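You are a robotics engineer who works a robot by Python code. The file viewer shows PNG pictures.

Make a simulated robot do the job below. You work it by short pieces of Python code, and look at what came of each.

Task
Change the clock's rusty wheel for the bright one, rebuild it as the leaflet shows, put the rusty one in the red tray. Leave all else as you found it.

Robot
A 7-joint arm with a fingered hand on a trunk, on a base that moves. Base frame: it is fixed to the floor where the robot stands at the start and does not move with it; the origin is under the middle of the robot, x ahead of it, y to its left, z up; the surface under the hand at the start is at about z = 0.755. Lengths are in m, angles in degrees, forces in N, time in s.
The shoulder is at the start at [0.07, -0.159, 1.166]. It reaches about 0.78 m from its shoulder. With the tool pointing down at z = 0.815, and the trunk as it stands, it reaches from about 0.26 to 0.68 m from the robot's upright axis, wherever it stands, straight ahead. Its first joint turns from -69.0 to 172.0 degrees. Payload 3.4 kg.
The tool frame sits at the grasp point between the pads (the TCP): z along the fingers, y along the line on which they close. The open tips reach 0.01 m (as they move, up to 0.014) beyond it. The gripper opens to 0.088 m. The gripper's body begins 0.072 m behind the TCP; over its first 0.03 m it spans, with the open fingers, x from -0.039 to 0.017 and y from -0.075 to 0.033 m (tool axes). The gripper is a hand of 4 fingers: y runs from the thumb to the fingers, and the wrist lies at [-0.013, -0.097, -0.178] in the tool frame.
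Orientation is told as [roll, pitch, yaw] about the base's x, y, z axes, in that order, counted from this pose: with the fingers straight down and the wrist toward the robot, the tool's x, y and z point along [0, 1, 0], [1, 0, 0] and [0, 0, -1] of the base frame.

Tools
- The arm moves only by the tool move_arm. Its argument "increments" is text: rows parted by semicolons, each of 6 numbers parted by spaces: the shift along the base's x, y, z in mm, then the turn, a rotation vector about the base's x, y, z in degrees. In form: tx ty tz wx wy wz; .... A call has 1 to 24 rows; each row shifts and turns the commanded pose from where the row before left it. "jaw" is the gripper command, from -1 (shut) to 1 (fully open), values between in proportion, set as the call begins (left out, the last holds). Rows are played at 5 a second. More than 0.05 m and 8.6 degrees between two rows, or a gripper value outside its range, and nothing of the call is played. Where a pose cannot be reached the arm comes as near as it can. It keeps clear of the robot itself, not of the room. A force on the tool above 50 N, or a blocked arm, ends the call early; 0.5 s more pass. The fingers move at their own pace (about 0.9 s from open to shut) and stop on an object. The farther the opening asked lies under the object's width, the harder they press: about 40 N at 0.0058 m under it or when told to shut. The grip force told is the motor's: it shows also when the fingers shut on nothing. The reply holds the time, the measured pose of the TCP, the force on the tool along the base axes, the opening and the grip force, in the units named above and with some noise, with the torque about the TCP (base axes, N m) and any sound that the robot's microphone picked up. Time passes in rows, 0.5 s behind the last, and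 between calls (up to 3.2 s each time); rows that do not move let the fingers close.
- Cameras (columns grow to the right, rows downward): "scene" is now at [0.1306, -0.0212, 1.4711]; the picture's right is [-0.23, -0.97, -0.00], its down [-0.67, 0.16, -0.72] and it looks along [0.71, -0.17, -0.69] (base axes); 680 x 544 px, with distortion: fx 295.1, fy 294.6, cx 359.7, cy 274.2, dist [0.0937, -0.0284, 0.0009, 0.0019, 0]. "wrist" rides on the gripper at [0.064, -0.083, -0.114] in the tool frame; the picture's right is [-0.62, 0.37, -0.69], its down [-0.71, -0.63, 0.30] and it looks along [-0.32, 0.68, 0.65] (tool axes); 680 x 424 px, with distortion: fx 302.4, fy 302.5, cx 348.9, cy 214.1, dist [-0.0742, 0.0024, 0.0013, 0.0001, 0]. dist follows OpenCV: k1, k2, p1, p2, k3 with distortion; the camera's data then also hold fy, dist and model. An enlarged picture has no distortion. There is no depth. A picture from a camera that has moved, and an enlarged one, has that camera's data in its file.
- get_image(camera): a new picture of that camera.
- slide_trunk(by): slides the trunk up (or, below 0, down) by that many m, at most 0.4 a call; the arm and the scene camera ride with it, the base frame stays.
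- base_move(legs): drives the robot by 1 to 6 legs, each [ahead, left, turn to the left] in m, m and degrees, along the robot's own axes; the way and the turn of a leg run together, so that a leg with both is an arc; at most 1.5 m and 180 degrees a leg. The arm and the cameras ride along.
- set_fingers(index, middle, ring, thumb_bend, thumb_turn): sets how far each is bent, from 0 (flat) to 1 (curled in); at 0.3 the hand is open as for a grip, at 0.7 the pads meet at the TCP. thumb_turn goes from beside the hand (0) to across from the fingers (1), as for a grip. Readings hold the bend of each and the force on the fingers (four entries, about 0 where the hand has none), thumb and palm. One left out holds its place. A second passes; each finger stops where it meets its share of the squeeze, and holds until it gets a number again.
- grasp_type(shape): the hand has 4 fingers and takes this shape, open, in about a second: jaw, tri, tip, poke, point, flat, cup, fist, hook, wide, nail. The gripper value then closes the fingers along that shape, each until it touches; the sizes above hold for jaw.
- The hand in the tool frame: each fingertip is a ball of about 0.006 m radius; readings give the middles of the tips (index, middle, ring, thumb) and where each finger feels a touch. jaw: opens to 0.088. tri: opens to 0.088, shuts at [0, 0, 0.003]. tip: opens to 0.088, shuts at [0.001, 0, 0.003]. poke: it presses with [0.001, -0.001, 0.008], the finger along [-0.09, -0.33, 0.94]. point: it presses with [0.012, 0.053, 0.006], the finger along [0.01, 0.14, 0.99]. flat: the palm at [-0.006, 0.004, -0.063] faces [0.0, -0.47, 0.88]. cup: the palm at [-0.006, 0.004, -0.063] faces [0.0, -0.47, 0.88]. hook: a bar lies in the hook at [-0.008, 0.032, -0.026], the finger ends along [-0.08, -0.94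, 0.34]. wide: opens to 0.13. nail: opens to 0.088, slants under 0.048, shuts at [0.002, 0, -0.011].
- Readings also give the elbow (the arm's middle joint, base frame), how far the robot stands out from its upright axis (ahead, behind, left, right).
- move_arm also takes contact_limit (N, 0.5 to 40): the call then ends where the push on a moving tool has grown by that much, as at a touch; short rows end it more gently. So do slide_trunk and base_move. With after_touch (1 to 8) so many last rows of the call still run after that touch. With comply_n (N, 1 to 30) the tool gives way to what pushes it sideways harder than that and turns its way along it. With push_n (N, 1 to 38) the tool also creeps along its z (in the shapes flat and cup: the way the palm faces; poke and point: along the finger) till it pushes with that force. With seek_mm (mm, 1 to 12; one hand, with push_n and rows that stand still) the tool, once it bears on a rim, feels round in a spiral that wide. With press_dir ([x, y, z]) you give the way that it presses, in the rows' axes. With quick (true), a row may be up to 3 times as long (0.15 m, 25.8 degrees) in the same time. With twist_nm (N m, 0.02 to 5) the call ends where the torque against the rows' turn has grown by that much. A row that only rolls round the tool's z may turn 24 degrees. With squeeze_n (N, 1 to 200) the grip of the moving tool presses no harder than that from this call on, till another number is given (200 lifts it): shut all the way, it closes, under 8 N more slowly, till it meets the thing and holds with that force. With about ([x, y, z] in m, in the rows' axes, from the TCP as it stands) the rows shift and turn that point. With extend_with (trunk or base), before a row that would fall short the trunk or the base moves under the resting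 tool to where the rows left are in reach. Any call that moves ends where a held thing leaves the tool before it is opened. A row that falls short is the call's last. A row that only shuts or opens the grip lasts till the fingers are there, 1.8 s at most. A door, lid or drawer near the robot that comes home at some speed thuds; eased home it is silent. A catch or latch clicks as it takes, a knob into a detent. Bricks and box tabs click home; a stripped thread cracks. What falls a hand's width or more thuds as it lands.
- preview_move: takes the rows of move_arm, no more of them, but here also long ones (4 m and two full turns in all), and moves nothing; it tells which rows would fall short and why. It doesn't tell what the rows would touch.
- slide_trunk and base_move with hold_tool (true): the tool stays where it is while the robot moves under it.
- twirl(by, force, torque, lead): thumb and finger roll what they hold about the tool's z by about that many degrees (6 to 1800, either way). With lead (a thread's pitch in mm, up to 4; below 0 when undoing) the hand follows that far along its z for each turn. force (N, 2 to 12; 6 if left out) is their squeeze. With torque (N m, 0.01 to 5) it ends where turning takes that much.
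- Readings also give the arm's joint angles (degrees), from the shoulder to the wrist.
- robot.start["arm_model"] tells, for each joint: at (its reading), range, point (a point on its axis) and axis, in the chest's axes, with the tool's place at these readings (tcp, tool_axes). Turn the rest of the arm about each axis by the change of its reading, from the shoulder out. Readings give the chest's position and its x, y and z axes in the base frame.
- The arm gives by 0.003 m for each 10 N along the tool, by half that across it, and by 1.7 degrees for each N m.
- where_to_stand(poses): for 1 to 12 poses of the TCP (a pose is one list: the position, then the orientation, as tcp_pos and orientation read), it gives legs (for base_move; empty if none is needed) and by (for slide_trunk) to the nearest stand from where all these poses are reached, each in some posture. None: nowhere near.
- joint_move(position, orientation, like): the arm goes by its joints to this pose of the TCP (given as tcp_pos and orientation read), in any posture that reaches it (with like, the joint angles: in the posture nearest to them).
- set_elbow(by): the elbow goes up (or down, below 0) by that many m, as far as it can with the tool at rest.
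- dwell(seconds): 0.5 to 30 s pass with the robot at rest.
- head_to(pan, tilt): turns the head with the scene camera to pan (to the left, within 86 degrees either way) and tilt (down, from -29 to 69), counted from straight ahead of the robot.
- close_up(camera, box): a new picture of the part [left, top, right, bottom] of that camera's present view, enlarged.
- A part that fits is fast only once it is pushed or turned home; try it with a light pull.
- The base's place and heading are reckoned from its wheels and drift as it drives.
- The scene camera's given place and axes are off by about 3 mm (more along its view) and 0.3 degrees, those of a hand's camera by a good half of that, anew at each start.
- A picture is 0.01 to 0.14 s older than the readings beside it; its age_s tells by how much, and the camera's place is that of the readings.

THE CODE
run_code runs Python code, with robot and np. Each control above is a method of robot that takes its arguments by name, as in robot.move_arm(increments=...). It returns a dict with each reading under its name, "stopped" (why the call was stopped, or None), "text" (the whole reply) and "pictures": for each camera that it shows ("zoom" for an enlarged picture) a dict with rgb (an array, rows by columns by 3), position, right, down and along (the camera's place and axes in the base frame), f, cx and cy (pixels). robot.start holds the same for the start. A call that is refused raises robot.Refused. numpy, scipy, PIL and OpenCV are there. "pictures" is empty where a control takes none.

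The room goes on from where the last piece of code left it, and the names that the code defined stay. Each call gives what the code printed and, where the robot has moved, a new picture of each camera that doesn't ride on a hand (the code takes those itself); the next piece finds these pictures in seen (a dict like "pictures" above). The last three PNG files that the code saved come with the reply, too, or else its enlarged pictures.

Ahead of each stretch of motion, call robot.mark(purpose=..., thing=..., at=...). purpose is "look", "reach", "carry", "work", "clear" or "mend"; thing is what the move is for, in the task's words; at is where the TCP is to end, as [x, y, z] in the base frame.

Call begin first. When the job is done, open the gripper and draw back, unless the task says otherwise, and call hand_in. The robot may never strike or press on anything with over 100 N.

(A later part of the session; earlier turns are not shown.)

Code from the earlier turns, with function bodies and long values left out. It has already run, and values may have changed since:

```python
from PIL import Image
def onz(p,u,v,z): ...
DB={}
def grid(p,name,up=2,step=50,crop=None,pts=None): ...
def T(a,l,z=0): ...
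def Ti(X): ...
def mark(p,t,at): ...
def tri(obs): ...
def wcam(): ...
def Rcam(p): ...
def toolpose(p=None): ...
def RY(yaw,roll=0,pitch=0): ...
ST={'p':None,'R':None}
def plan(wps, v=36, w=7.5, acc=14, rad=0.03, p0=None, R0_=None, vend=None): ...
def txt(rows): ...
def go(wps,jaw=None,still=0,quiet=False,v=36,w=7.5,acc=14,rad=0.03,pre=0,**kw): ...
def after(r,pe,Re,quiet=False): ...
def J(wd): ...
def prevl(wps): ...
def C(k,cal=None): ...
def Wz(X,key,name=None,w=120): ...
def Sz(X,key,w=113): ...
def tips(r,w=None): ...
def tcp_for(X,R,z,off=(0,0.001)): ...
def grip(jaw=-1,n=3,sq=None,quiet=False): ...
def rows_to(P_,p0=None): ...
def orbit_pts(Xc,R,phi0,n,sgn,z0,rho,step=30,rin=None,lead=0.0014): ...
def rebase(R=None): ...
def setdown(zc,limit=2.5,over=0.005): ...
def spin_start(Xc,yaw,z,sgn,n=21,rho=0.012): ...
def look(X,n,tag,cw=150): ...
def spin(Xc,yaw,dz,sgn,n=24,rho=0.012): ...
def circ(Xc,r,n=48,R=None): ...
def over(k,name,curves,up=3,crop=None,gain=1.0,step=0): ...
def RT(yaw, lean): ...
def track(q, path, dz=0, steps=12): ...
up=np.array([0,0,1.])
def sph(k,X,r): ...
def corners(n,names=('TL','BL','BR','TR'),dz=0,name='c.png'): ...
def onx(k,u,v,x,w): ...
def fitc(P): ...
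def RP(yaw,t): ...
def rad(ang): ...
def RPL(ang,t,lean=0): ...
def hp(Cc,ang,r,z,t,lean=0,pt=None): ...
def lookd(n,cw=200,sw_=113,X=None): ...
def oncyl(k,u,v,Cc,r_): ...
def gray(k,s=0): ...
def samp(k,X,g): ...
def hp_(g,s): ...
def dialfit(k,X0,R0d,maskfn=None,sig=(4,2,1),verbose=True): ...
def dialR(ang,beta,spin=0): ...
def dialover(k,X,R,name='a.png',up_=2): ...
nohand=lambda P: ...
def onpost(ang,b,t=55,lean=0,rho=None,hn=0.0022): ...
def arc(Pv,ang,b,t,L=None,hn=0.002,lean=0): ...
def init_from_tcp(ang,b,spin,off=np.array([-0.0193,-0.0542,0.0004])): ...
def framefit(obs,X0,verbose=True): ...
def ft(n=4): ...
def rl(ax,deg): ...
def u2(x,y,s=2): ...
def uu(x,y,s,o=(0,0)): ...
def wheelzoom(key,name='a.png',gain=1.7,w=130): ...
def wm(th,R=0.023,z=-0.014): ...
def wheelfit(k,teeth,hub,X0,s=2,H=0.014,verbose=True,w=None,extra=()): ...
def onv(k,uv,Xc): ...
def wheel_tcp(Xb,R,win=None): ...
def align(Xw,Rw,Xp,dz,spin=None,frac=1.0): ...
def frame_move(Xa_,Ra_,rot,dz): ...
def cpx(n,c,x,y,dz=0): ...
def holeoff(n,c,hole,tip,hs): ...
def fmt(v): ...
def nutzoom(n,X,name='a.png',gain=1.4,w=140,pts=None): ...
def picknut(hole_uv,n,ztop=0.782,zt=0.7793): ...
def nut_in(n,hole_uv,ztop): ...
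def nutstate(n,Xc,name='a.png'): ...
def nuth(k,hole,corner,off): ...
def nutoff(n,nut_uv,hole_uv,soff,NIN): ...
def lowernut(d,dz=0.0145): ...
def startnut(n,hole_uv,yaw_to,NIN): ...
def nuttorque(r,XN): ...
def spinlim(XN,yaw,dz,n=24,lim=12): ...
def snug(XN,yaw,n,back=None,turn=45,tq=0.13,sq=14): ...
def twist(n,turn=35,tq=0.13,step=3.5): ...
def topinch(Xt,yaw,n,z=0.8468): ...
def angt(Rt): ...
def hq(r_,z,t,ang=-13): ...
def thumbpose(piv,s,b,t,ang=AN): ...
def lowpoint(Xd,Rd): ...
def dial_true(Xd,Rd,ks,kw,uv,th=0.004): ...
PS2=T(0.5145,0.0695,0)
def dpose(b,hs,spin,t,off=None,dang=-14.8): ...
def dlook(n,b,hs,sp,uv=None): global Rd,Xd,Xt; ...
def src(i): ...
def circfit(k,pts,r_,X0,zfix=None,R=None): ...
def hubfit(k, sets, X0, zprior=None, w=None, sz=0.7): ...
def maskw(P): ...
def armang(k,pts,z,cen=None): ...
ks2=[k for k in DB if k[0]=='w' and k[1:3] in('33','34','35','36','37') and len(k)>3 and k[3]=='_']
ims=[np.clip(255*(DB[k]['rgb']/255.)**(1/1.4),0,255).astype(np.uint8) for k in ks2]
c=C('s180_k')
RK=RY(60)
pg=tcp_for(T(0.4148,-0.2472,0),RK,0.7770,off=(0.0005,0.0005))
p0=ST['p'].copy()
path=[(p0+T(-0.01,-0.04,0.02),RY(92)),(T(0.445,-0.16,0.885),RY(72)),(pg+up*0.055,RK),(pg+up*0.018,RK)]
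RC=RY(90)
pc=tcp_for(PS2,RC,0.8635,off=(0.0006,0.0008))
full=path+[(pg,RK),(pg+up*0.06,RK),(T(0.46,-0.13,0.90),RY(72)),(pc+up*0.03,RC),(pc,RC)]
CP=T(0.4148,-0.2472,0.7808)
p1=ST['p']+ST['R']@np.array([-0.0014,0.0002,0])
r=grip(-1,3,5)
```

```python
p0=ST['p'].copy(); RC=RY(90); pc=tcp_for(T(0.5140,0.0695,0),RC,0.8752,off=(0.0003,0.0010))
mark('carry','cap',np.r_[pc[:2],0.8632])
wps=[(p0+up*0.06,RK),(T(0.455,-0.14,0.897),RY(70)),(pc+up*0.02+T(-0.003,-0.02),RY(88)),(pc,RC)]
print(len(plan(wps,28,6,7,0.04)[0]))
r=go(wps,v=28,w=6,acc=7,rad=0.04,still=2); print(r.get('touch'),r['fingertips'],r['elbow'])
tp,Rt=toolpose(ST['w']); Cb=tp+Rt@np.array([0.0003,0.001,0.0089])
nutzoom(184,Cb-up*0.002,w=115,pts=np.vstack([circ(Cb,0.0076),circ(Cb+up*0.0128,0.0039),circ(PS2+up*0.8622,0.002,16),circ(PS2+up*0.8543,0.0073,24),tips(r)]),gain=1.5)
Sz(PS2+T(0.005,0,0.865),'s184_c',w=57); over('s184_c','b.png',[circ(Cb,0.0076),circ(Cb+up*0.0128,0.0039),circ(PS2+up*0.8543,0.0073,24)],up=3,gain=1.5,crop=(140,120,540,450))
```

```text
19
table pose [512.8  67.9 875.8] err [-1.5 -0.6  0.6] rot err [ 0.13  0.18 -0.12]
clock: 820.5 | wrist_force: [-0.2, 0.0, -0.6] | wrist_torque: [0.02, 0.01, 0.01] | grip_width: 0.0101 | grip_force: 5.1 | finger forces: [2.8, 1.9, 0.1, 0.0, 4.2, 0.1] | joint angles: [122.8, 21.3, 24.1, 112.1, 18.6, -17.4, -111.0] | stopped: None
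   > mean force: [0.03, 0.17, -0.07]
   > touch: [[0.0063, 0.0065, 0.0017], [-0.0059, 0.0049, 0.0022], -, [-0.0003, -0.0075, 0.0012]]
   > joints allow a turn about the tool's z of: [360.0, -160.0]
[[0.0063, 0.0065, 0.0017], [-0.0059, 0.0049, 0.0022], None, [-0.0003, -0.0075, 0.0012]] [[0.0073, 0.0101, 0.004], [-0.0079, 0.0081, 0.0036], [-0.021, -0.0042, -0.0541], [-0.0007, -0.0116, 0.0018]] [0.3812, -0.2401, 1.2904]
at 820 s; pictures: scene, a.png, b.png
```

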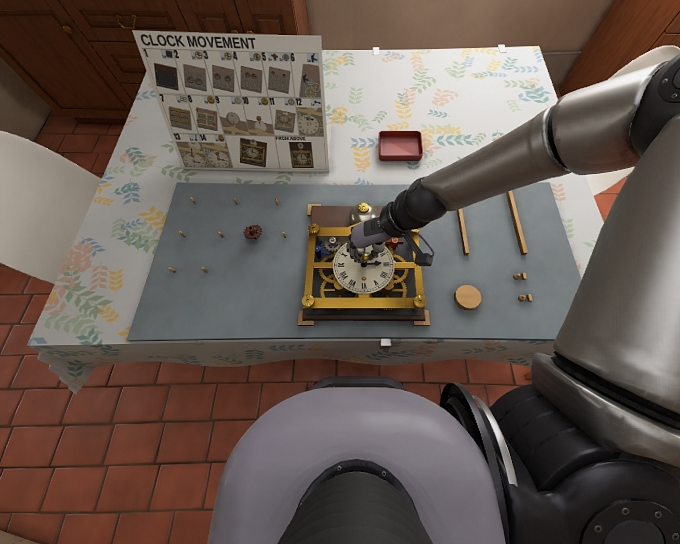

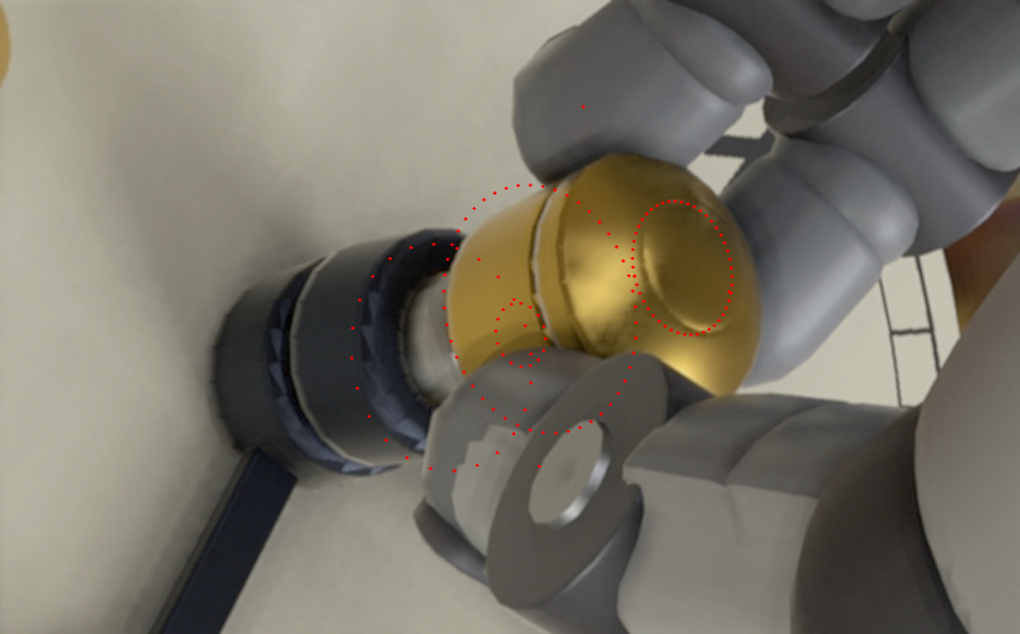

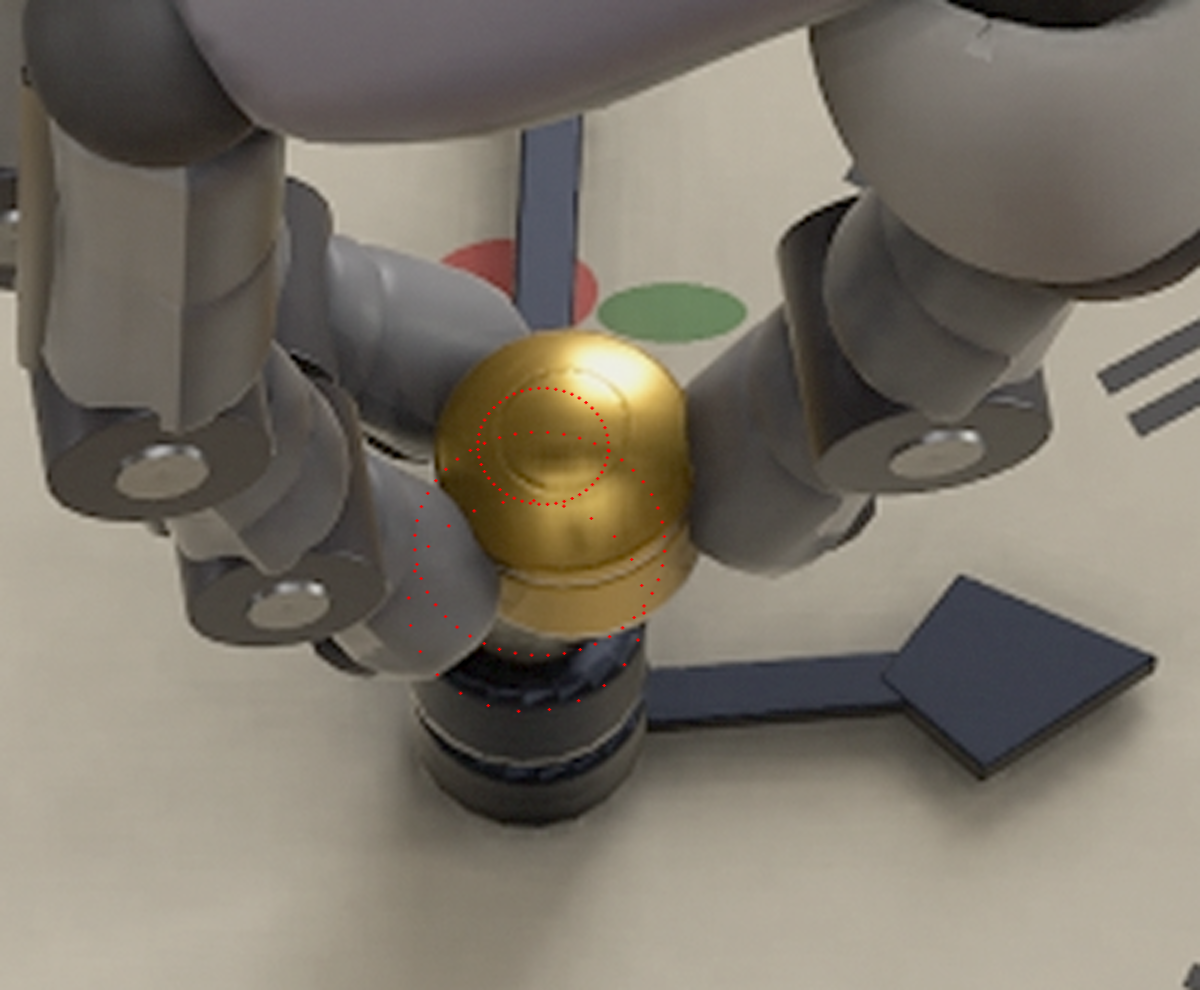

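```python
ks,kw='s184_c','w184_n'
Hs=onz(C(ks),140+531.5/3,120+599/3,0.8543); Hw=onz(C(kw),449/1.5,342/1.5,0.8543); print('minute hub: scene',(Ti(Hs)*1000).round(1),'wrist',(Ti(Hw)*1000).round(1))
cw=dict(C(kw)); cw['position']=np.array(cw['position'])+(Hs-Hw)
X,e=tri([(C(ks),140+566/3,120+427/3),(cw,690/1.5,270/1.5)]); print('cap top',(Ti(X)*1000).round(1),e)
Xw=X-(Hs-Hw)
over(kw,'a.png',[circ(Xw,0.0039),circ(Xw-up*0.0128,0.0078),circ(Xw-up*0.0055,0.008),circ(Hw,0.0073),circ(Hw,0.0045),circ(Hw-up*0.015,0.0073)],up=3,gain=1.5,crop=(130,80,530,340))
over(ks,'b.png',[circ(X,0.0039),circ(X-up*0.0128,0.0078),circ(X-up*0.0055,0.008),circ(Hs,0.0073),circ(Hs-up*0.015,0.0073)],up=5,gain=1.5,crop=(240,210,420,410))
```

```text
minute hub: scene [514.8  69.1 854.3] wrist [514.4  70.5 854.3]
cap top [513.3  67.4 880.1] [np.float64(0.07), np.float64(0.07)]
at 820 s; pictures: a.png, b.png
```

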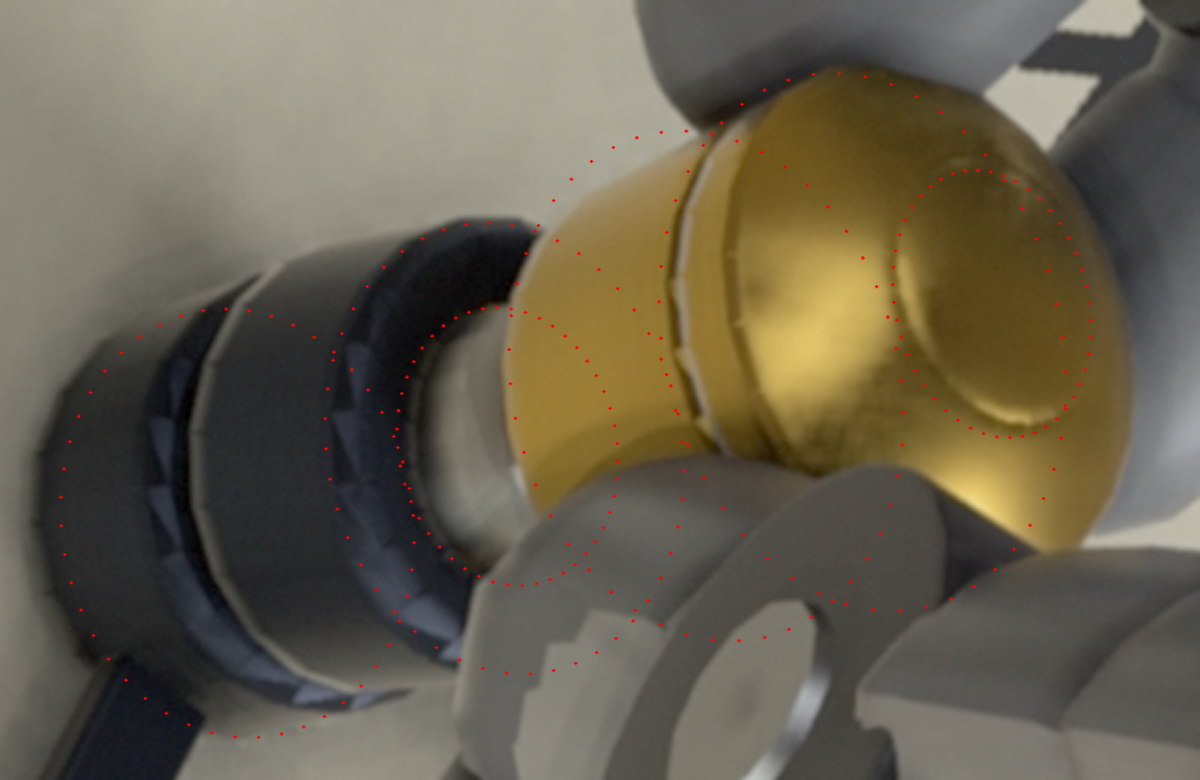

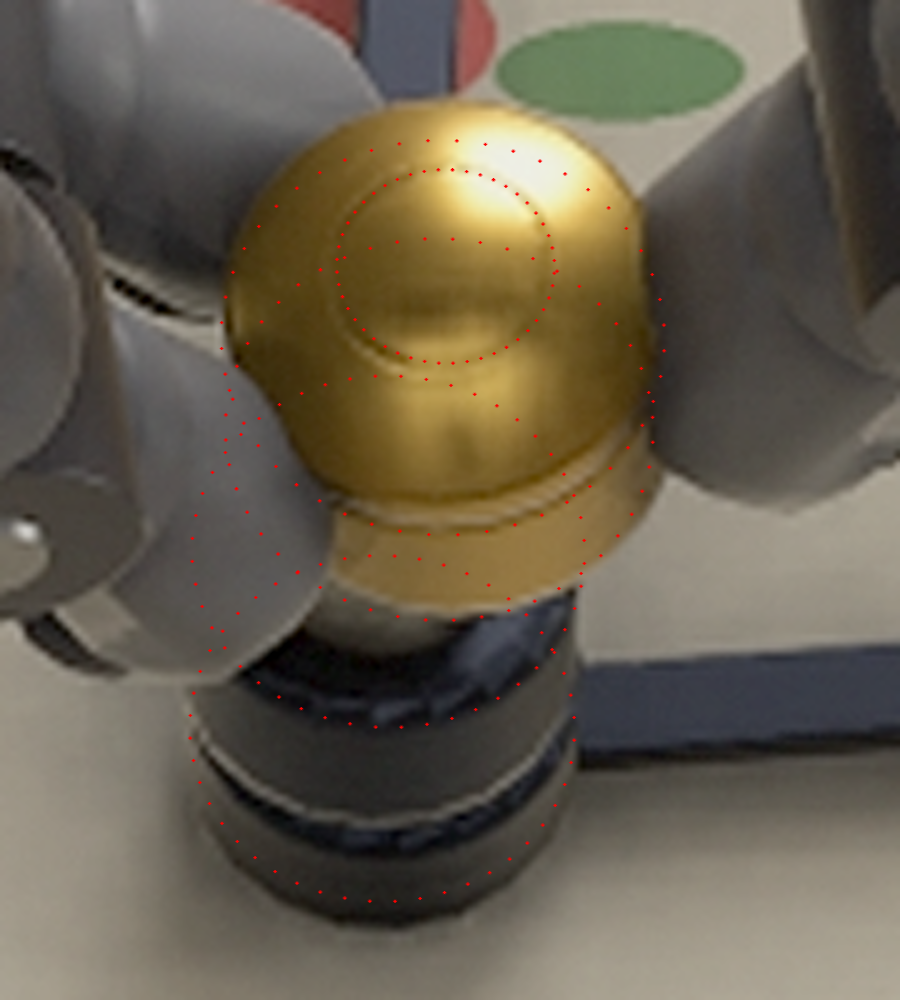

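```python
p1=ST['p']+T(0.0006,0.0023,-0.0035)
r=go([(p1,None)],v=2.5,acc=2.5,still=1); print(r.get('touch'))
def caplook(n):
    tp,Rt=toolpose(ST['w']); Cb=tp+Rt@np.array([0.0003,0.001,0.0089])
    nutzoom(n,Cb,w=100,gain=1.5)
    Sz(PS2+T(0.005,0,0.865),'s%d_c'%n,w=57); p=dict(DB['s%d_c'%n]); p['rgb']=np.clip(255*(p['rgb']/255.)**(1/1.5),0,255).astype(np.uint8); grid(p,'b.png',up=5,step=20,crop=(240,210,420,410))
caplook(185)
```

```text
table pose [514.   70.3 872.3] err [-0.9 -0.5  0.6] rot err [ 0.22  0.16 -0.13]
clock: 821.3 | wrist_force: [0.4, 0.2, 0.2] | wrist_torque: [0.01, 0.01, -0.03] | grip_width: 0.0101 | grip_force: 5.1 | finger forces: [2.7, 1.9, 0.0, 0.1, 4.2, 0.0] | joint angles: [121.9, 21.0, 24.5, 111.5, 18.6, -17.2, -111.0] | stopped: None
   > touch: [[0.0058, 0.0063, 0.0016], [-0.0048, 0.0052, 0.0019], -, [-0.0006, -0.007, 0.0008]]
   > joints allow a turn about the tool's z of: [360.0, -160.0]
[[0.0058, 0.0063, 0.0016], [-0.0048, 0.0052, 0.0019], None, [-0.0006, -0.007, 0.0008]]
at 821 s; pictures: scene, a.png, b.png
```

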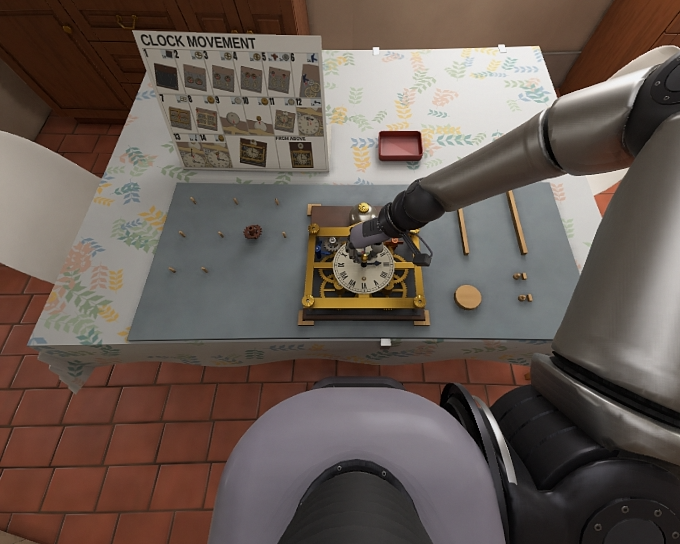

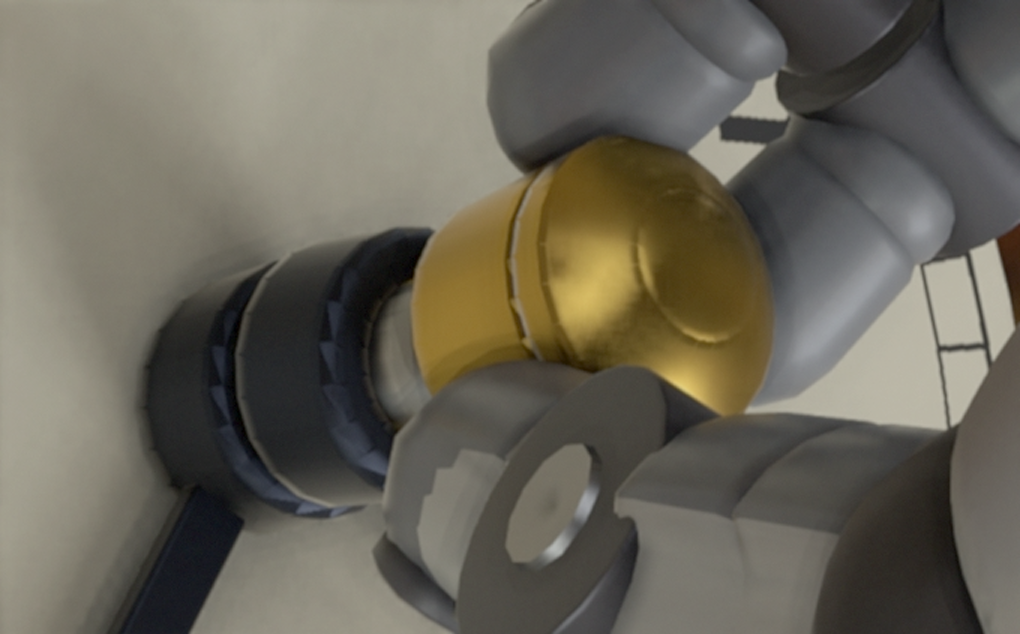

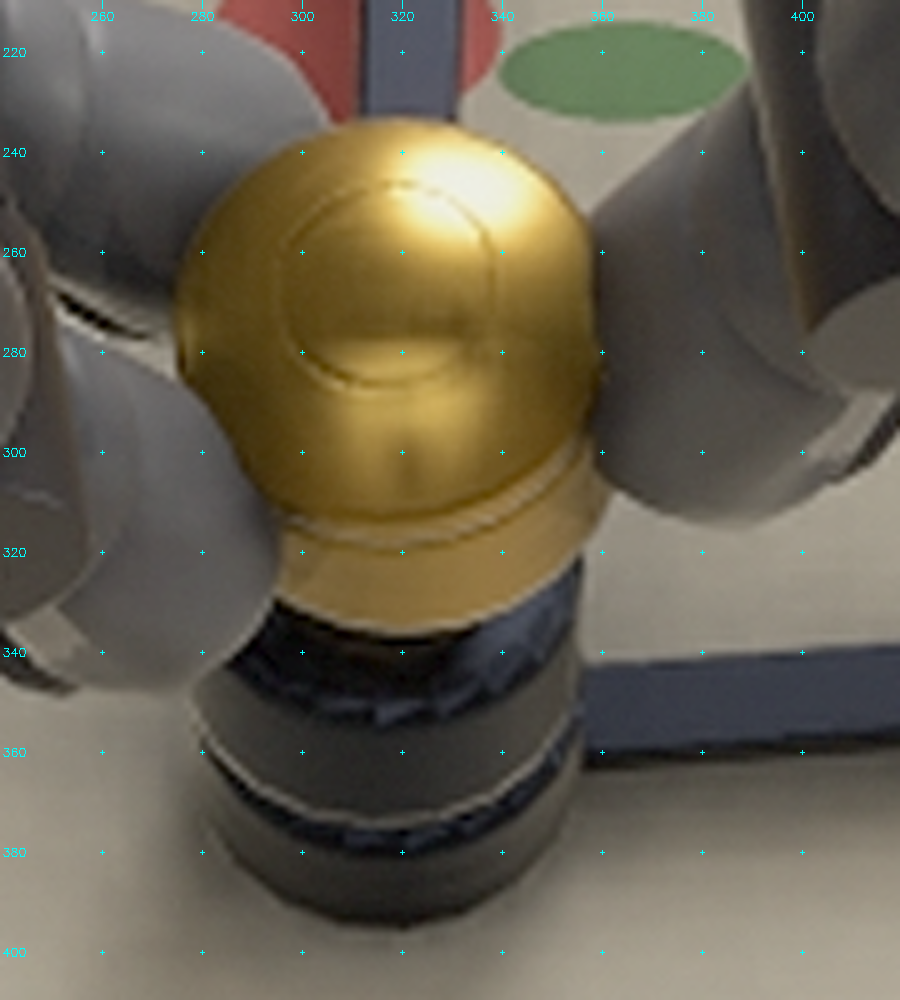

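```python
CMDC=ST['p'].copy()
r=go([(np.r_[CMDC[:2],0.8620],None)],v=1.5,acc=1.5,still=2,contact_limit=3); print(r.get('touch')); print(r['text'])
caplook(186)
```

```text
table pose [514.9  70.7 864.5] err [-0.  -0.1  2.5] rot err [ 0.17  0.18 -0.21]
clock: 823.5 | wrist_force: [-0.2, -0.2, 1.7] | wrist_torque: [0.06, 0.01, -0.03] | grip_width: 0.0102 | grip_force: 4.6 | finger forces: [2.7, 1.8, 0.0, 0.0, 4.6, 0.1] | joint angles: [120.1, 21.1, 24.9, 110.6, 18.3, -16.5, -111.5] | stopped: None
   > mean force: [-0.31, -0.64, 2.26]
   > touch: [[0.0058, 0.0057, 0.003], [-0.005, 0.0053, 0.0026], -, [0.0001, -0.0082, 0.0013]]
   > joints allow a turn about the tool's z of: [360.0, -160.0]
[[0.0058, 0.0057, 0.003], [-0.005, 0.0053, 0.0026], None, [0.0001, -0.0082, 0.0013]]
clock: 823.5
tcp_pos: [0.5197, -0.0267, 0.8634]
orientation: [0.1, -0.2, 79.0]
wrist_force: [-0.2, -0.2, 1.7]
mean force: [-0.31, -0.64, 2.26]
wrist_torque: [0.06, 0.01, -0.03]
grip_width: 0.0102
grip_force: 4.6
shape: tri
bend: [0.67, 0.69, 1.0, 0.64, 1.0]
finger forces: [2.7, 1.8, 0.0, 0.0, 4.6, 0.1]
fingertips: [[0.0073, 0.0101, 0.004], [-0.0079, 0.0081, 0.0036], [-0.021, -0.0042, -0.0541], [-0.0003, -0.012, 0.0022]]
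touch: [[0.0058, 0.0057, 0.003], [-0.005, 0.0053, 0.0026], -, [0.0001, -0.0082, 0.0013]]
joint angles: [120.1, 21.1, 24.9, 110.6, 18.3, -16.5, -111.5]
elbow: [0.3831, -0.2438, 1.2797]
joints allow a turn about the tool's z of: [360.0, -160.0]
trunk travel left (down, up): [-0.791, 0.049]
robot x, y, heading: [0.126, 0.0624, -11.0]
stands out: [0.467, 0.252, 0.257, 0.318]
chest position: [0.1239, 0.0608, 1.1667]
chest axes: [[0.982, -0.1887, -0.0005], [0.1887, 0.982, 0.001], [0.0003, -0.0011, 1.0]]
head pan, tilt: [0.0, 66.0]
at 824 s; pictures: scene, a.png, b.png
```

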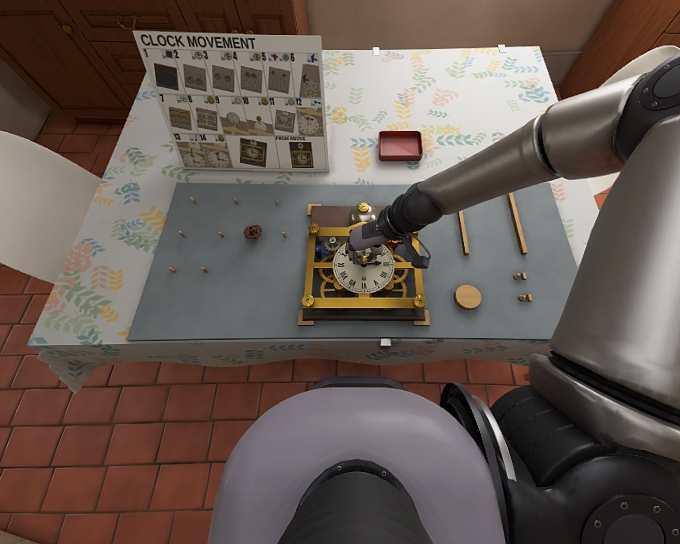

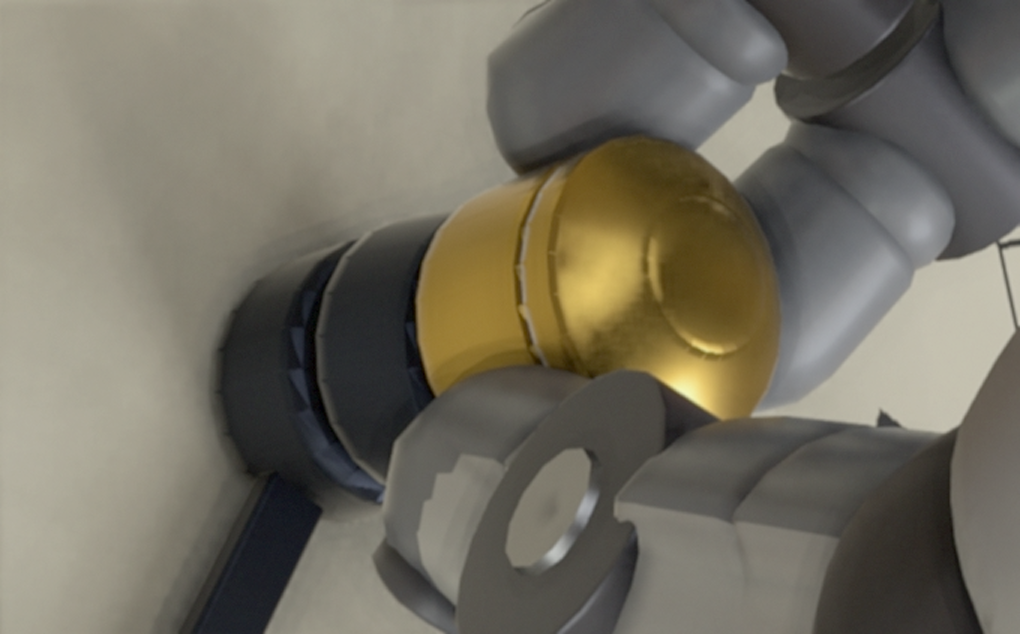

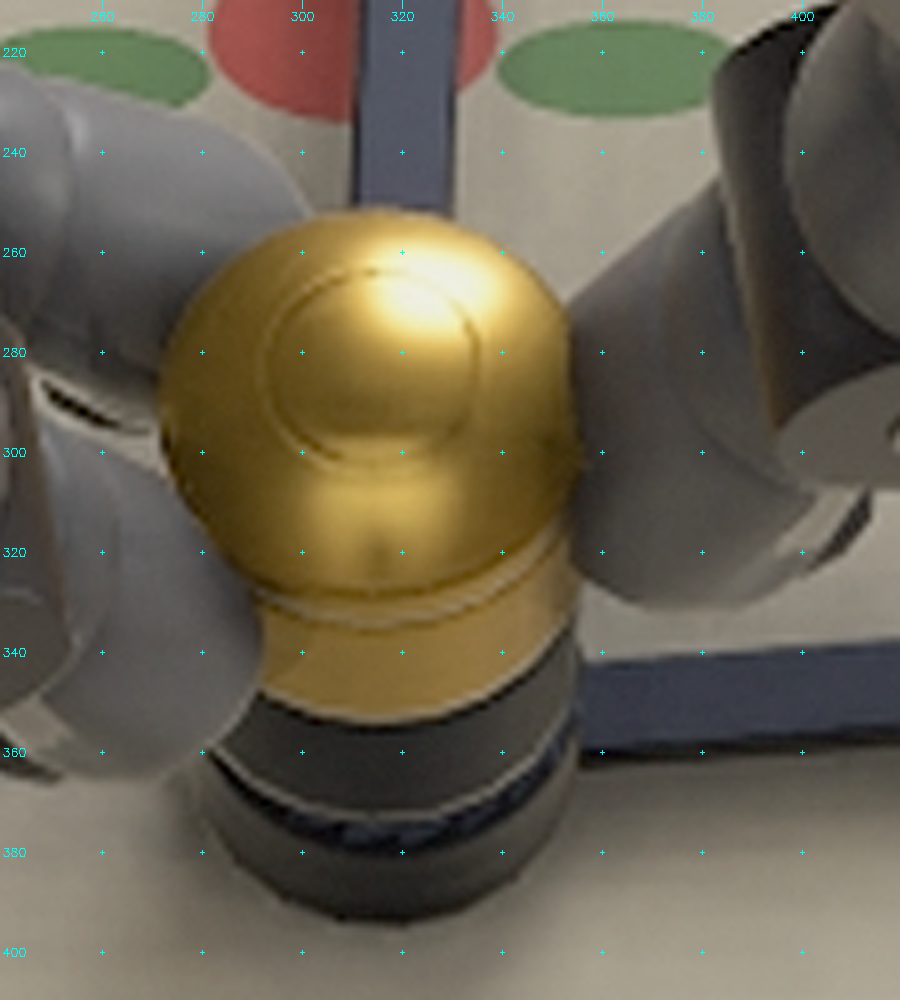

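```python
mark('work','cap',np.r_[CMDC[:2],0.863])
r=grip(-1,1,14); print(r.get('touch'))
r=go([(np.r_[CMDC[:2],0.8550],None)],v=0.8,acc=0.8,still=2,contact_limit=8); print(r.get('touch')); print(r['text'])
caplook(187)
```

```text
table pose [515.1  70.6 864.3] err [ 0.2 -0.2  2.3] rot err [ 0.17  0.18 -0.22]
clock: 824.3 | wrist_force: [1.0, -0.8, 1.2] | wrist_torque: [0.02, -0.01, 0.01] | grip_width: 0.0086 | grip_force: 13.1 | finger forces: [6.5, 5.2, 0.0, 0.1, 12.0, 0.1] | joint angles: [120.1, 21.1, 24.9, 110.6, 18.3, -16.5, -111.5] | stopped: None
   > mean force: [0.55, -0.6, 1.94]
   > touch: [[0.007, 0.0053, 0.0024], [-0.0054, 0.0035, 0.002], -, [-0.0013, -0.0069, 0.0005]]
   > joints allow a turn about the tool's z of: [360.0, -160.0]
   tips [[0.0084, 0.0089, 0.0016], [-0.0065, 0.0075, 0.0028], [-0.0213, -0.0036, -0.0547], [-0.0026, -0.0097, 0.0018]]
[[0.007, 0.0053, 0.0024], [-0.0054, 0.0035, 0.002], None, [-0.0013, -0.0069, 0.0005]]
table pose [520.7  66.3 864.8] err [ 5.8 -4.5  9.8] rot err [ 0.06 -0.47 -0.41]
clock: 825.6 | wrist_force: [5.6, -5.8, 6.5] | wrist_torque: [-0.06, -0.07, -0.01] | grip_width: 0.0052 | grip_force: 12.3 | finger forces: [1.0, 0.0, 0.0, 0.0, 12.2, 0.1] | joint angles: [120.4, 21.4, 24.8, 110.2, 18.1, -16.6, -111.5] | stopped: stopped in row 4: the force on the tool changed by as much as was asked; the commanded pose now lies on the row's line, as far along as the tool got
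   > touch: [[0.0084, 0.0079, 0.0064], -, -, [0.0053, 0.0025, 0.0055]]
   > joints allow a turn about the tool's z of: [360.0, -160.0]
   > stopped in row 4: the force on the tool changed by as much as was asked; the commanded pose now lies on the row's line, as far along as the tool got
[[0.0084, 0.0079, 0.0064], None, None, [0.0053, 0.0025, 0.0055]]
clock: 825.6
tcp_pos: [0.524, -0.0314, 0.8653]
orientation: [-0.5, -0.2, 78.6]
wrist_force: [5.6, -5.8, 6.5]
wrist_torque: [-0.06, -0.07, -0.01]
grip_width: 0.0052
grip_force: 12.3
shape: tri
bend: [0.62, 0.74, 1.0, 0.75, 1.0]
finger forces: [1.0, 0.0, 0.0, 0.0, 12.2, 0.1]
fingertips: [[0.0088, 0.0125, 0.0042], [-0.0082, -0.0029, -0.0008], [-0.0213, -0.0036, -0.0547], [0.0018, 0.0032, -0.0028]]
touch: [[0.0084, 0.0079, 0.0064], -, -, [0.0053, 0.0025, 0.0055]]
joint angles: [120.4, 21.4, 24.8, 110.2, 18.1, -16.6, -111.5]
elbow: [0.3826, -0.2416, 1.2807]
joints allow a turn about the tool's z of: [360.0, -160.0]
trunk travel left (down, up): [-0.79, 0.05]
robot x, y, heading: [0.126, 0.0623, -11.0]
stands out: [0.471, 0.251, 0.257, 0.321]
chest position: [0.1245, 0.0596, 1.1674]
chest axes: [[0.9821, -0.1885, -0.0009], [0.1886, 0.9821, 0.0022], [0.0005, -0.0023, 1.0]]
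head pan, tilt: [0.0, 66.0]
stopped in row 4: the force on the tool changed by as much as was asked; the commanded pose now lies on the row's line, as far along as the tool got
at 826 s; pictures: scene, a.png, b.png
```

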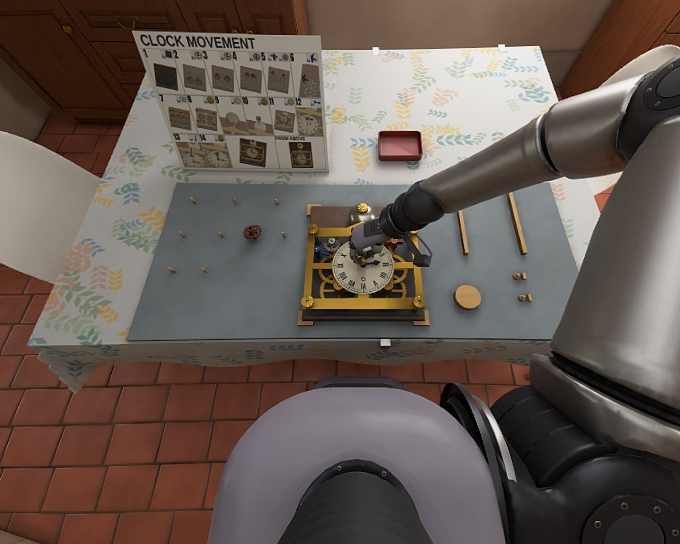

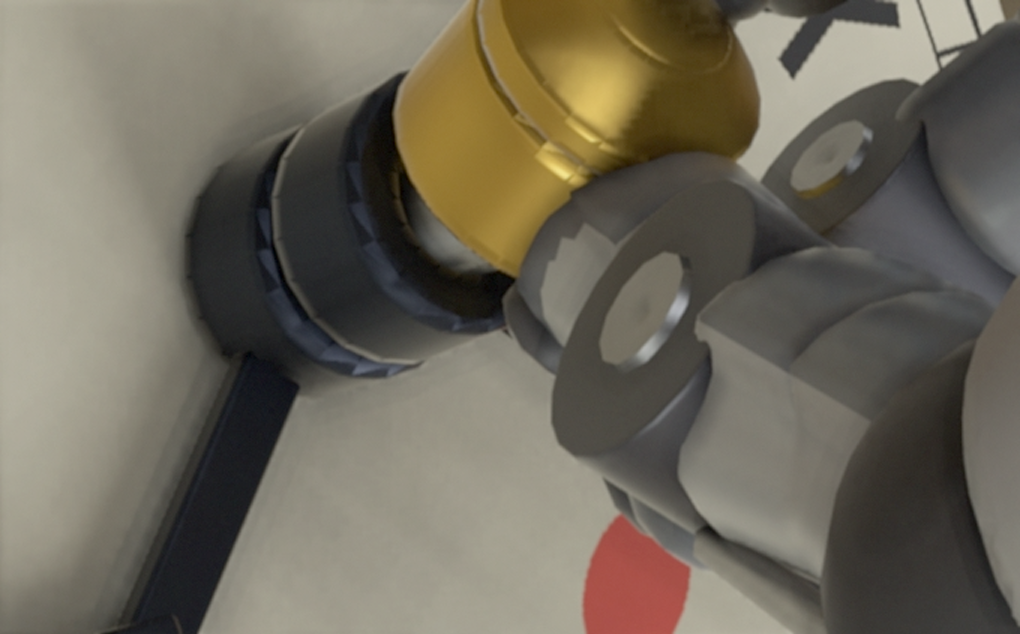

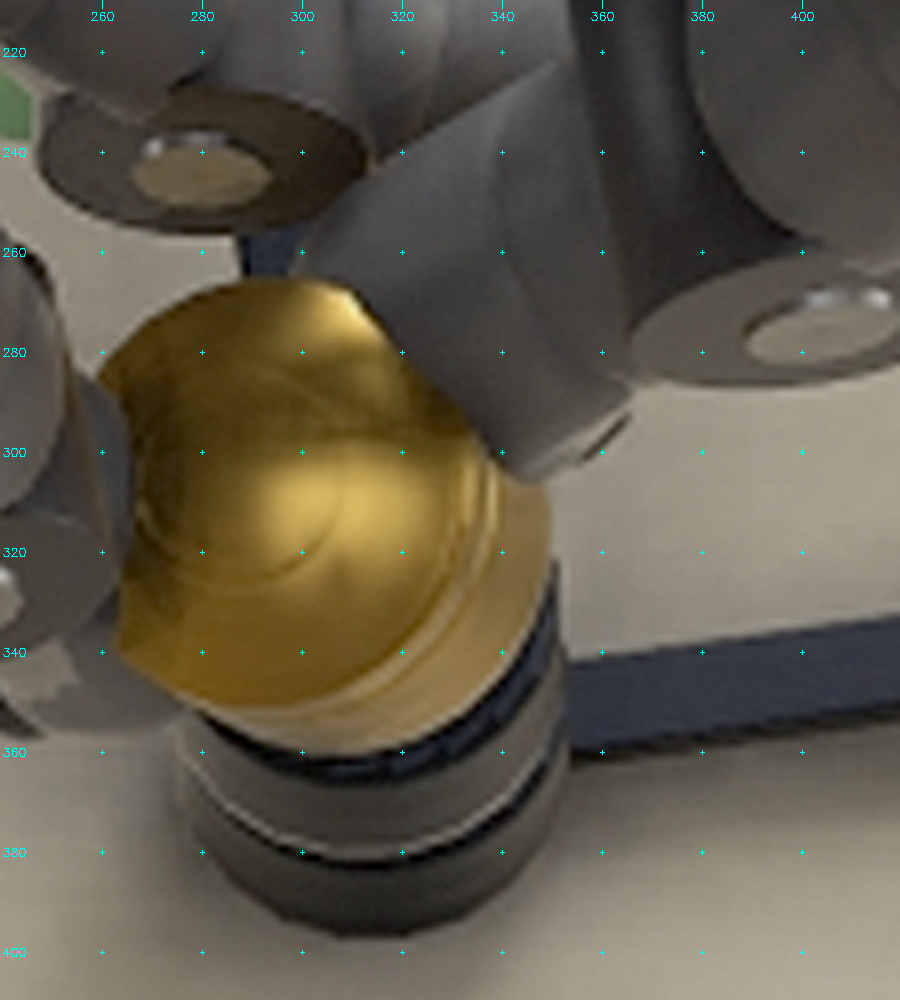

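```python
r=ST['last']; tp,Rt=toolpose(ST['w']); TP=tips(r); print((np.array([Ti(t) for t in TP])*1000).round(1))
Sz(PS2+T(0.005,0,0.865),'s187_c',w=57)
Wz(PS2+up*0.863,'w187_z',w=150)
for k,nm in (('s187_c','b.png'),('w187_z','a.png')):
    over(k,nm,[circ(t,0.006,24,Rcam(DB[k])) for t in TP[[0,1,3]]]+[circ(PS2+up*0.8622,0.002,12),circ(PS2+up*0.8543,0.0073,24)],up=2,gain=1.5)
```

```text
[[512.1  78.9 860.6]
 [528.9  63.3 865.7]
 [541.6  62.4 919.7]
 [518.9  69.5 867.6]]
at 826 s; pictures: b.png, a.png
```

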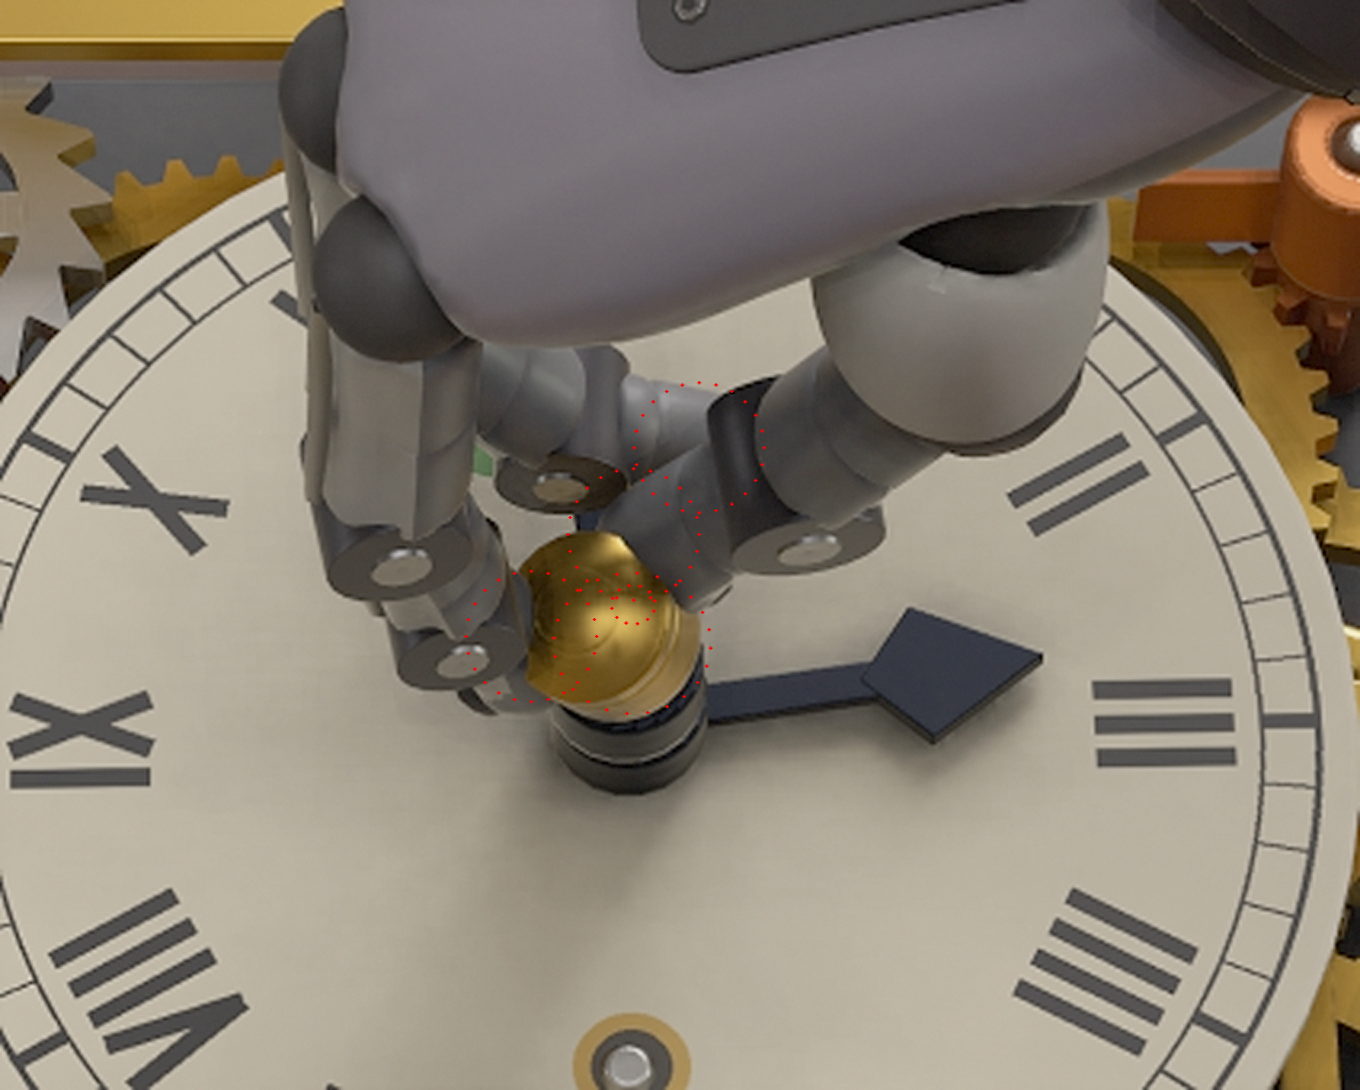

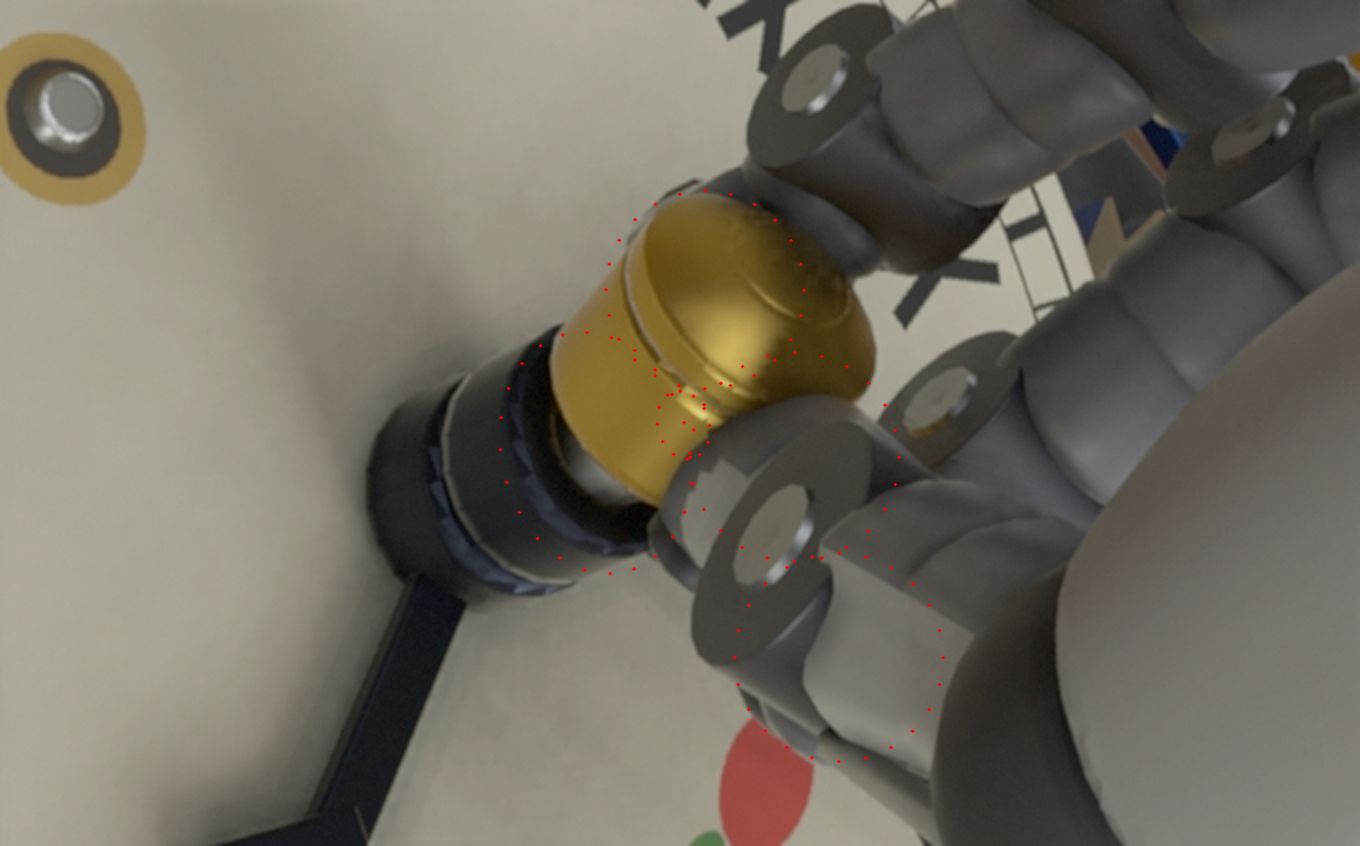

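```python
mark('mend','cap',tp)
def raw(ds,**kw):
    rows=np.array([np.r_[T(*d),0,0,0] for d in ds]); r=robot.move_arm(increments=txt(rows),**kw); after(r,None,None); print('   mean',None if r.get('mean force') is None else Ti(r['mean force']).round(2),r['fingertips'],r.get('touch')); return r
r=raw([(3.0,-2.2,2.5),(0,0,0),(0,0,0)],squeeze_n=6)
r=raw([(3.0,-2.2,2.5),(0,0,0),(0,0,0)],squeeze_n=1.5)
Sz(PS2+T(0.005,0,0.865),'s188_c',w=57); Wz(PS2+up*0.863,'w188_z',w=150); TP=tips(r)
for k,nm in (('s188_c','b.png'),('w188_z','a.png')):
    over(k,nm,[circ(t,0.006,24,Rcam(DB[k])) for t in TP[[0,1,3]]],up=1.6,gain=1.5)
print((np.array([Ti(t) for t in TP])*1000).round(1))
```

```text
table pose [518.8  68.5 869.3] err None rot err None
clock: 827.1 | wrist_force: [-0.2, 2.4, 2.9] | wrist_torque: [0.07, 0.02, 0.0] | grip_width: 0.0007 | grip_force: 4.8 | finger forces: [5.0, 0.0, 0.1, 0.1, 0.1, 0.1] | joint angles: [120.9, 21.4, 24.6, 110.2, 18.1, -17.4, -111.1] | stopped: stopped in row 3: the held thing left the tool; the commanded pose is now the measured one
   > mean force: [-0.59, 3.11, 3.85]
   > touch: [[0.0068, 0.0046, 0.0073], -, -, -]
   > joints allow a turn about the tool's z of: [360.0, -160.0]
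   > stopped in row 3: the held thing left the tool; the commanded pose is now the measured one
   mean [-1.16  2.94  3.85] [[0.0069, 0.0047, 0.0029], [-0.0076, 0.0008, 0.0008], [-0.0213, -0.0036, -0.0547], [0.0006, -0.0007, -0.0004]] [[0.0068, 0.0046, 0.0073], None, None, None]
table pose [523.1  66.  872. ] err None rot err None
clock: 828.3 | wrist_force: [-0.3, 1.7, 2.5] | wrist_torque: [0.02, 0.03, 0.0] | grip_width: 0.0002 | grip_force: 1.9 | finger forces: [2.6, 0.0, 0.0, 0.1, 0.0, 0.0] | joint angles: [121.4, 21.3, 24.3, 109.7, 18.0, -18.2, -110.9] | stopped: None
   > mean force: [-0.4, 2.04, 0.95]
   > touch: [[0.0099, 0.0069, 0.0098], -, -, -]
   > joints allow a turn about the tool's z of: [360.0, -160.0]
   mean [-0.77  1.93  0.95] [[0.0078, 0.0058, 0.0036], [-0.0074, 0.0015, 0.0035], [-0.0214, -0.0049, -0.0501], [0.0001, -0.0053, 0.0017]] [[0.0099, 0.0069, 0.0098], None, None, None]
[[515.4  71.9 868.4]
 [530.5  67.5 868.6]
 [544.3  60.7 922.2]
 [523.   60.7 870.3]]
at 828 s; pictures: scene, b.png, a.png
```

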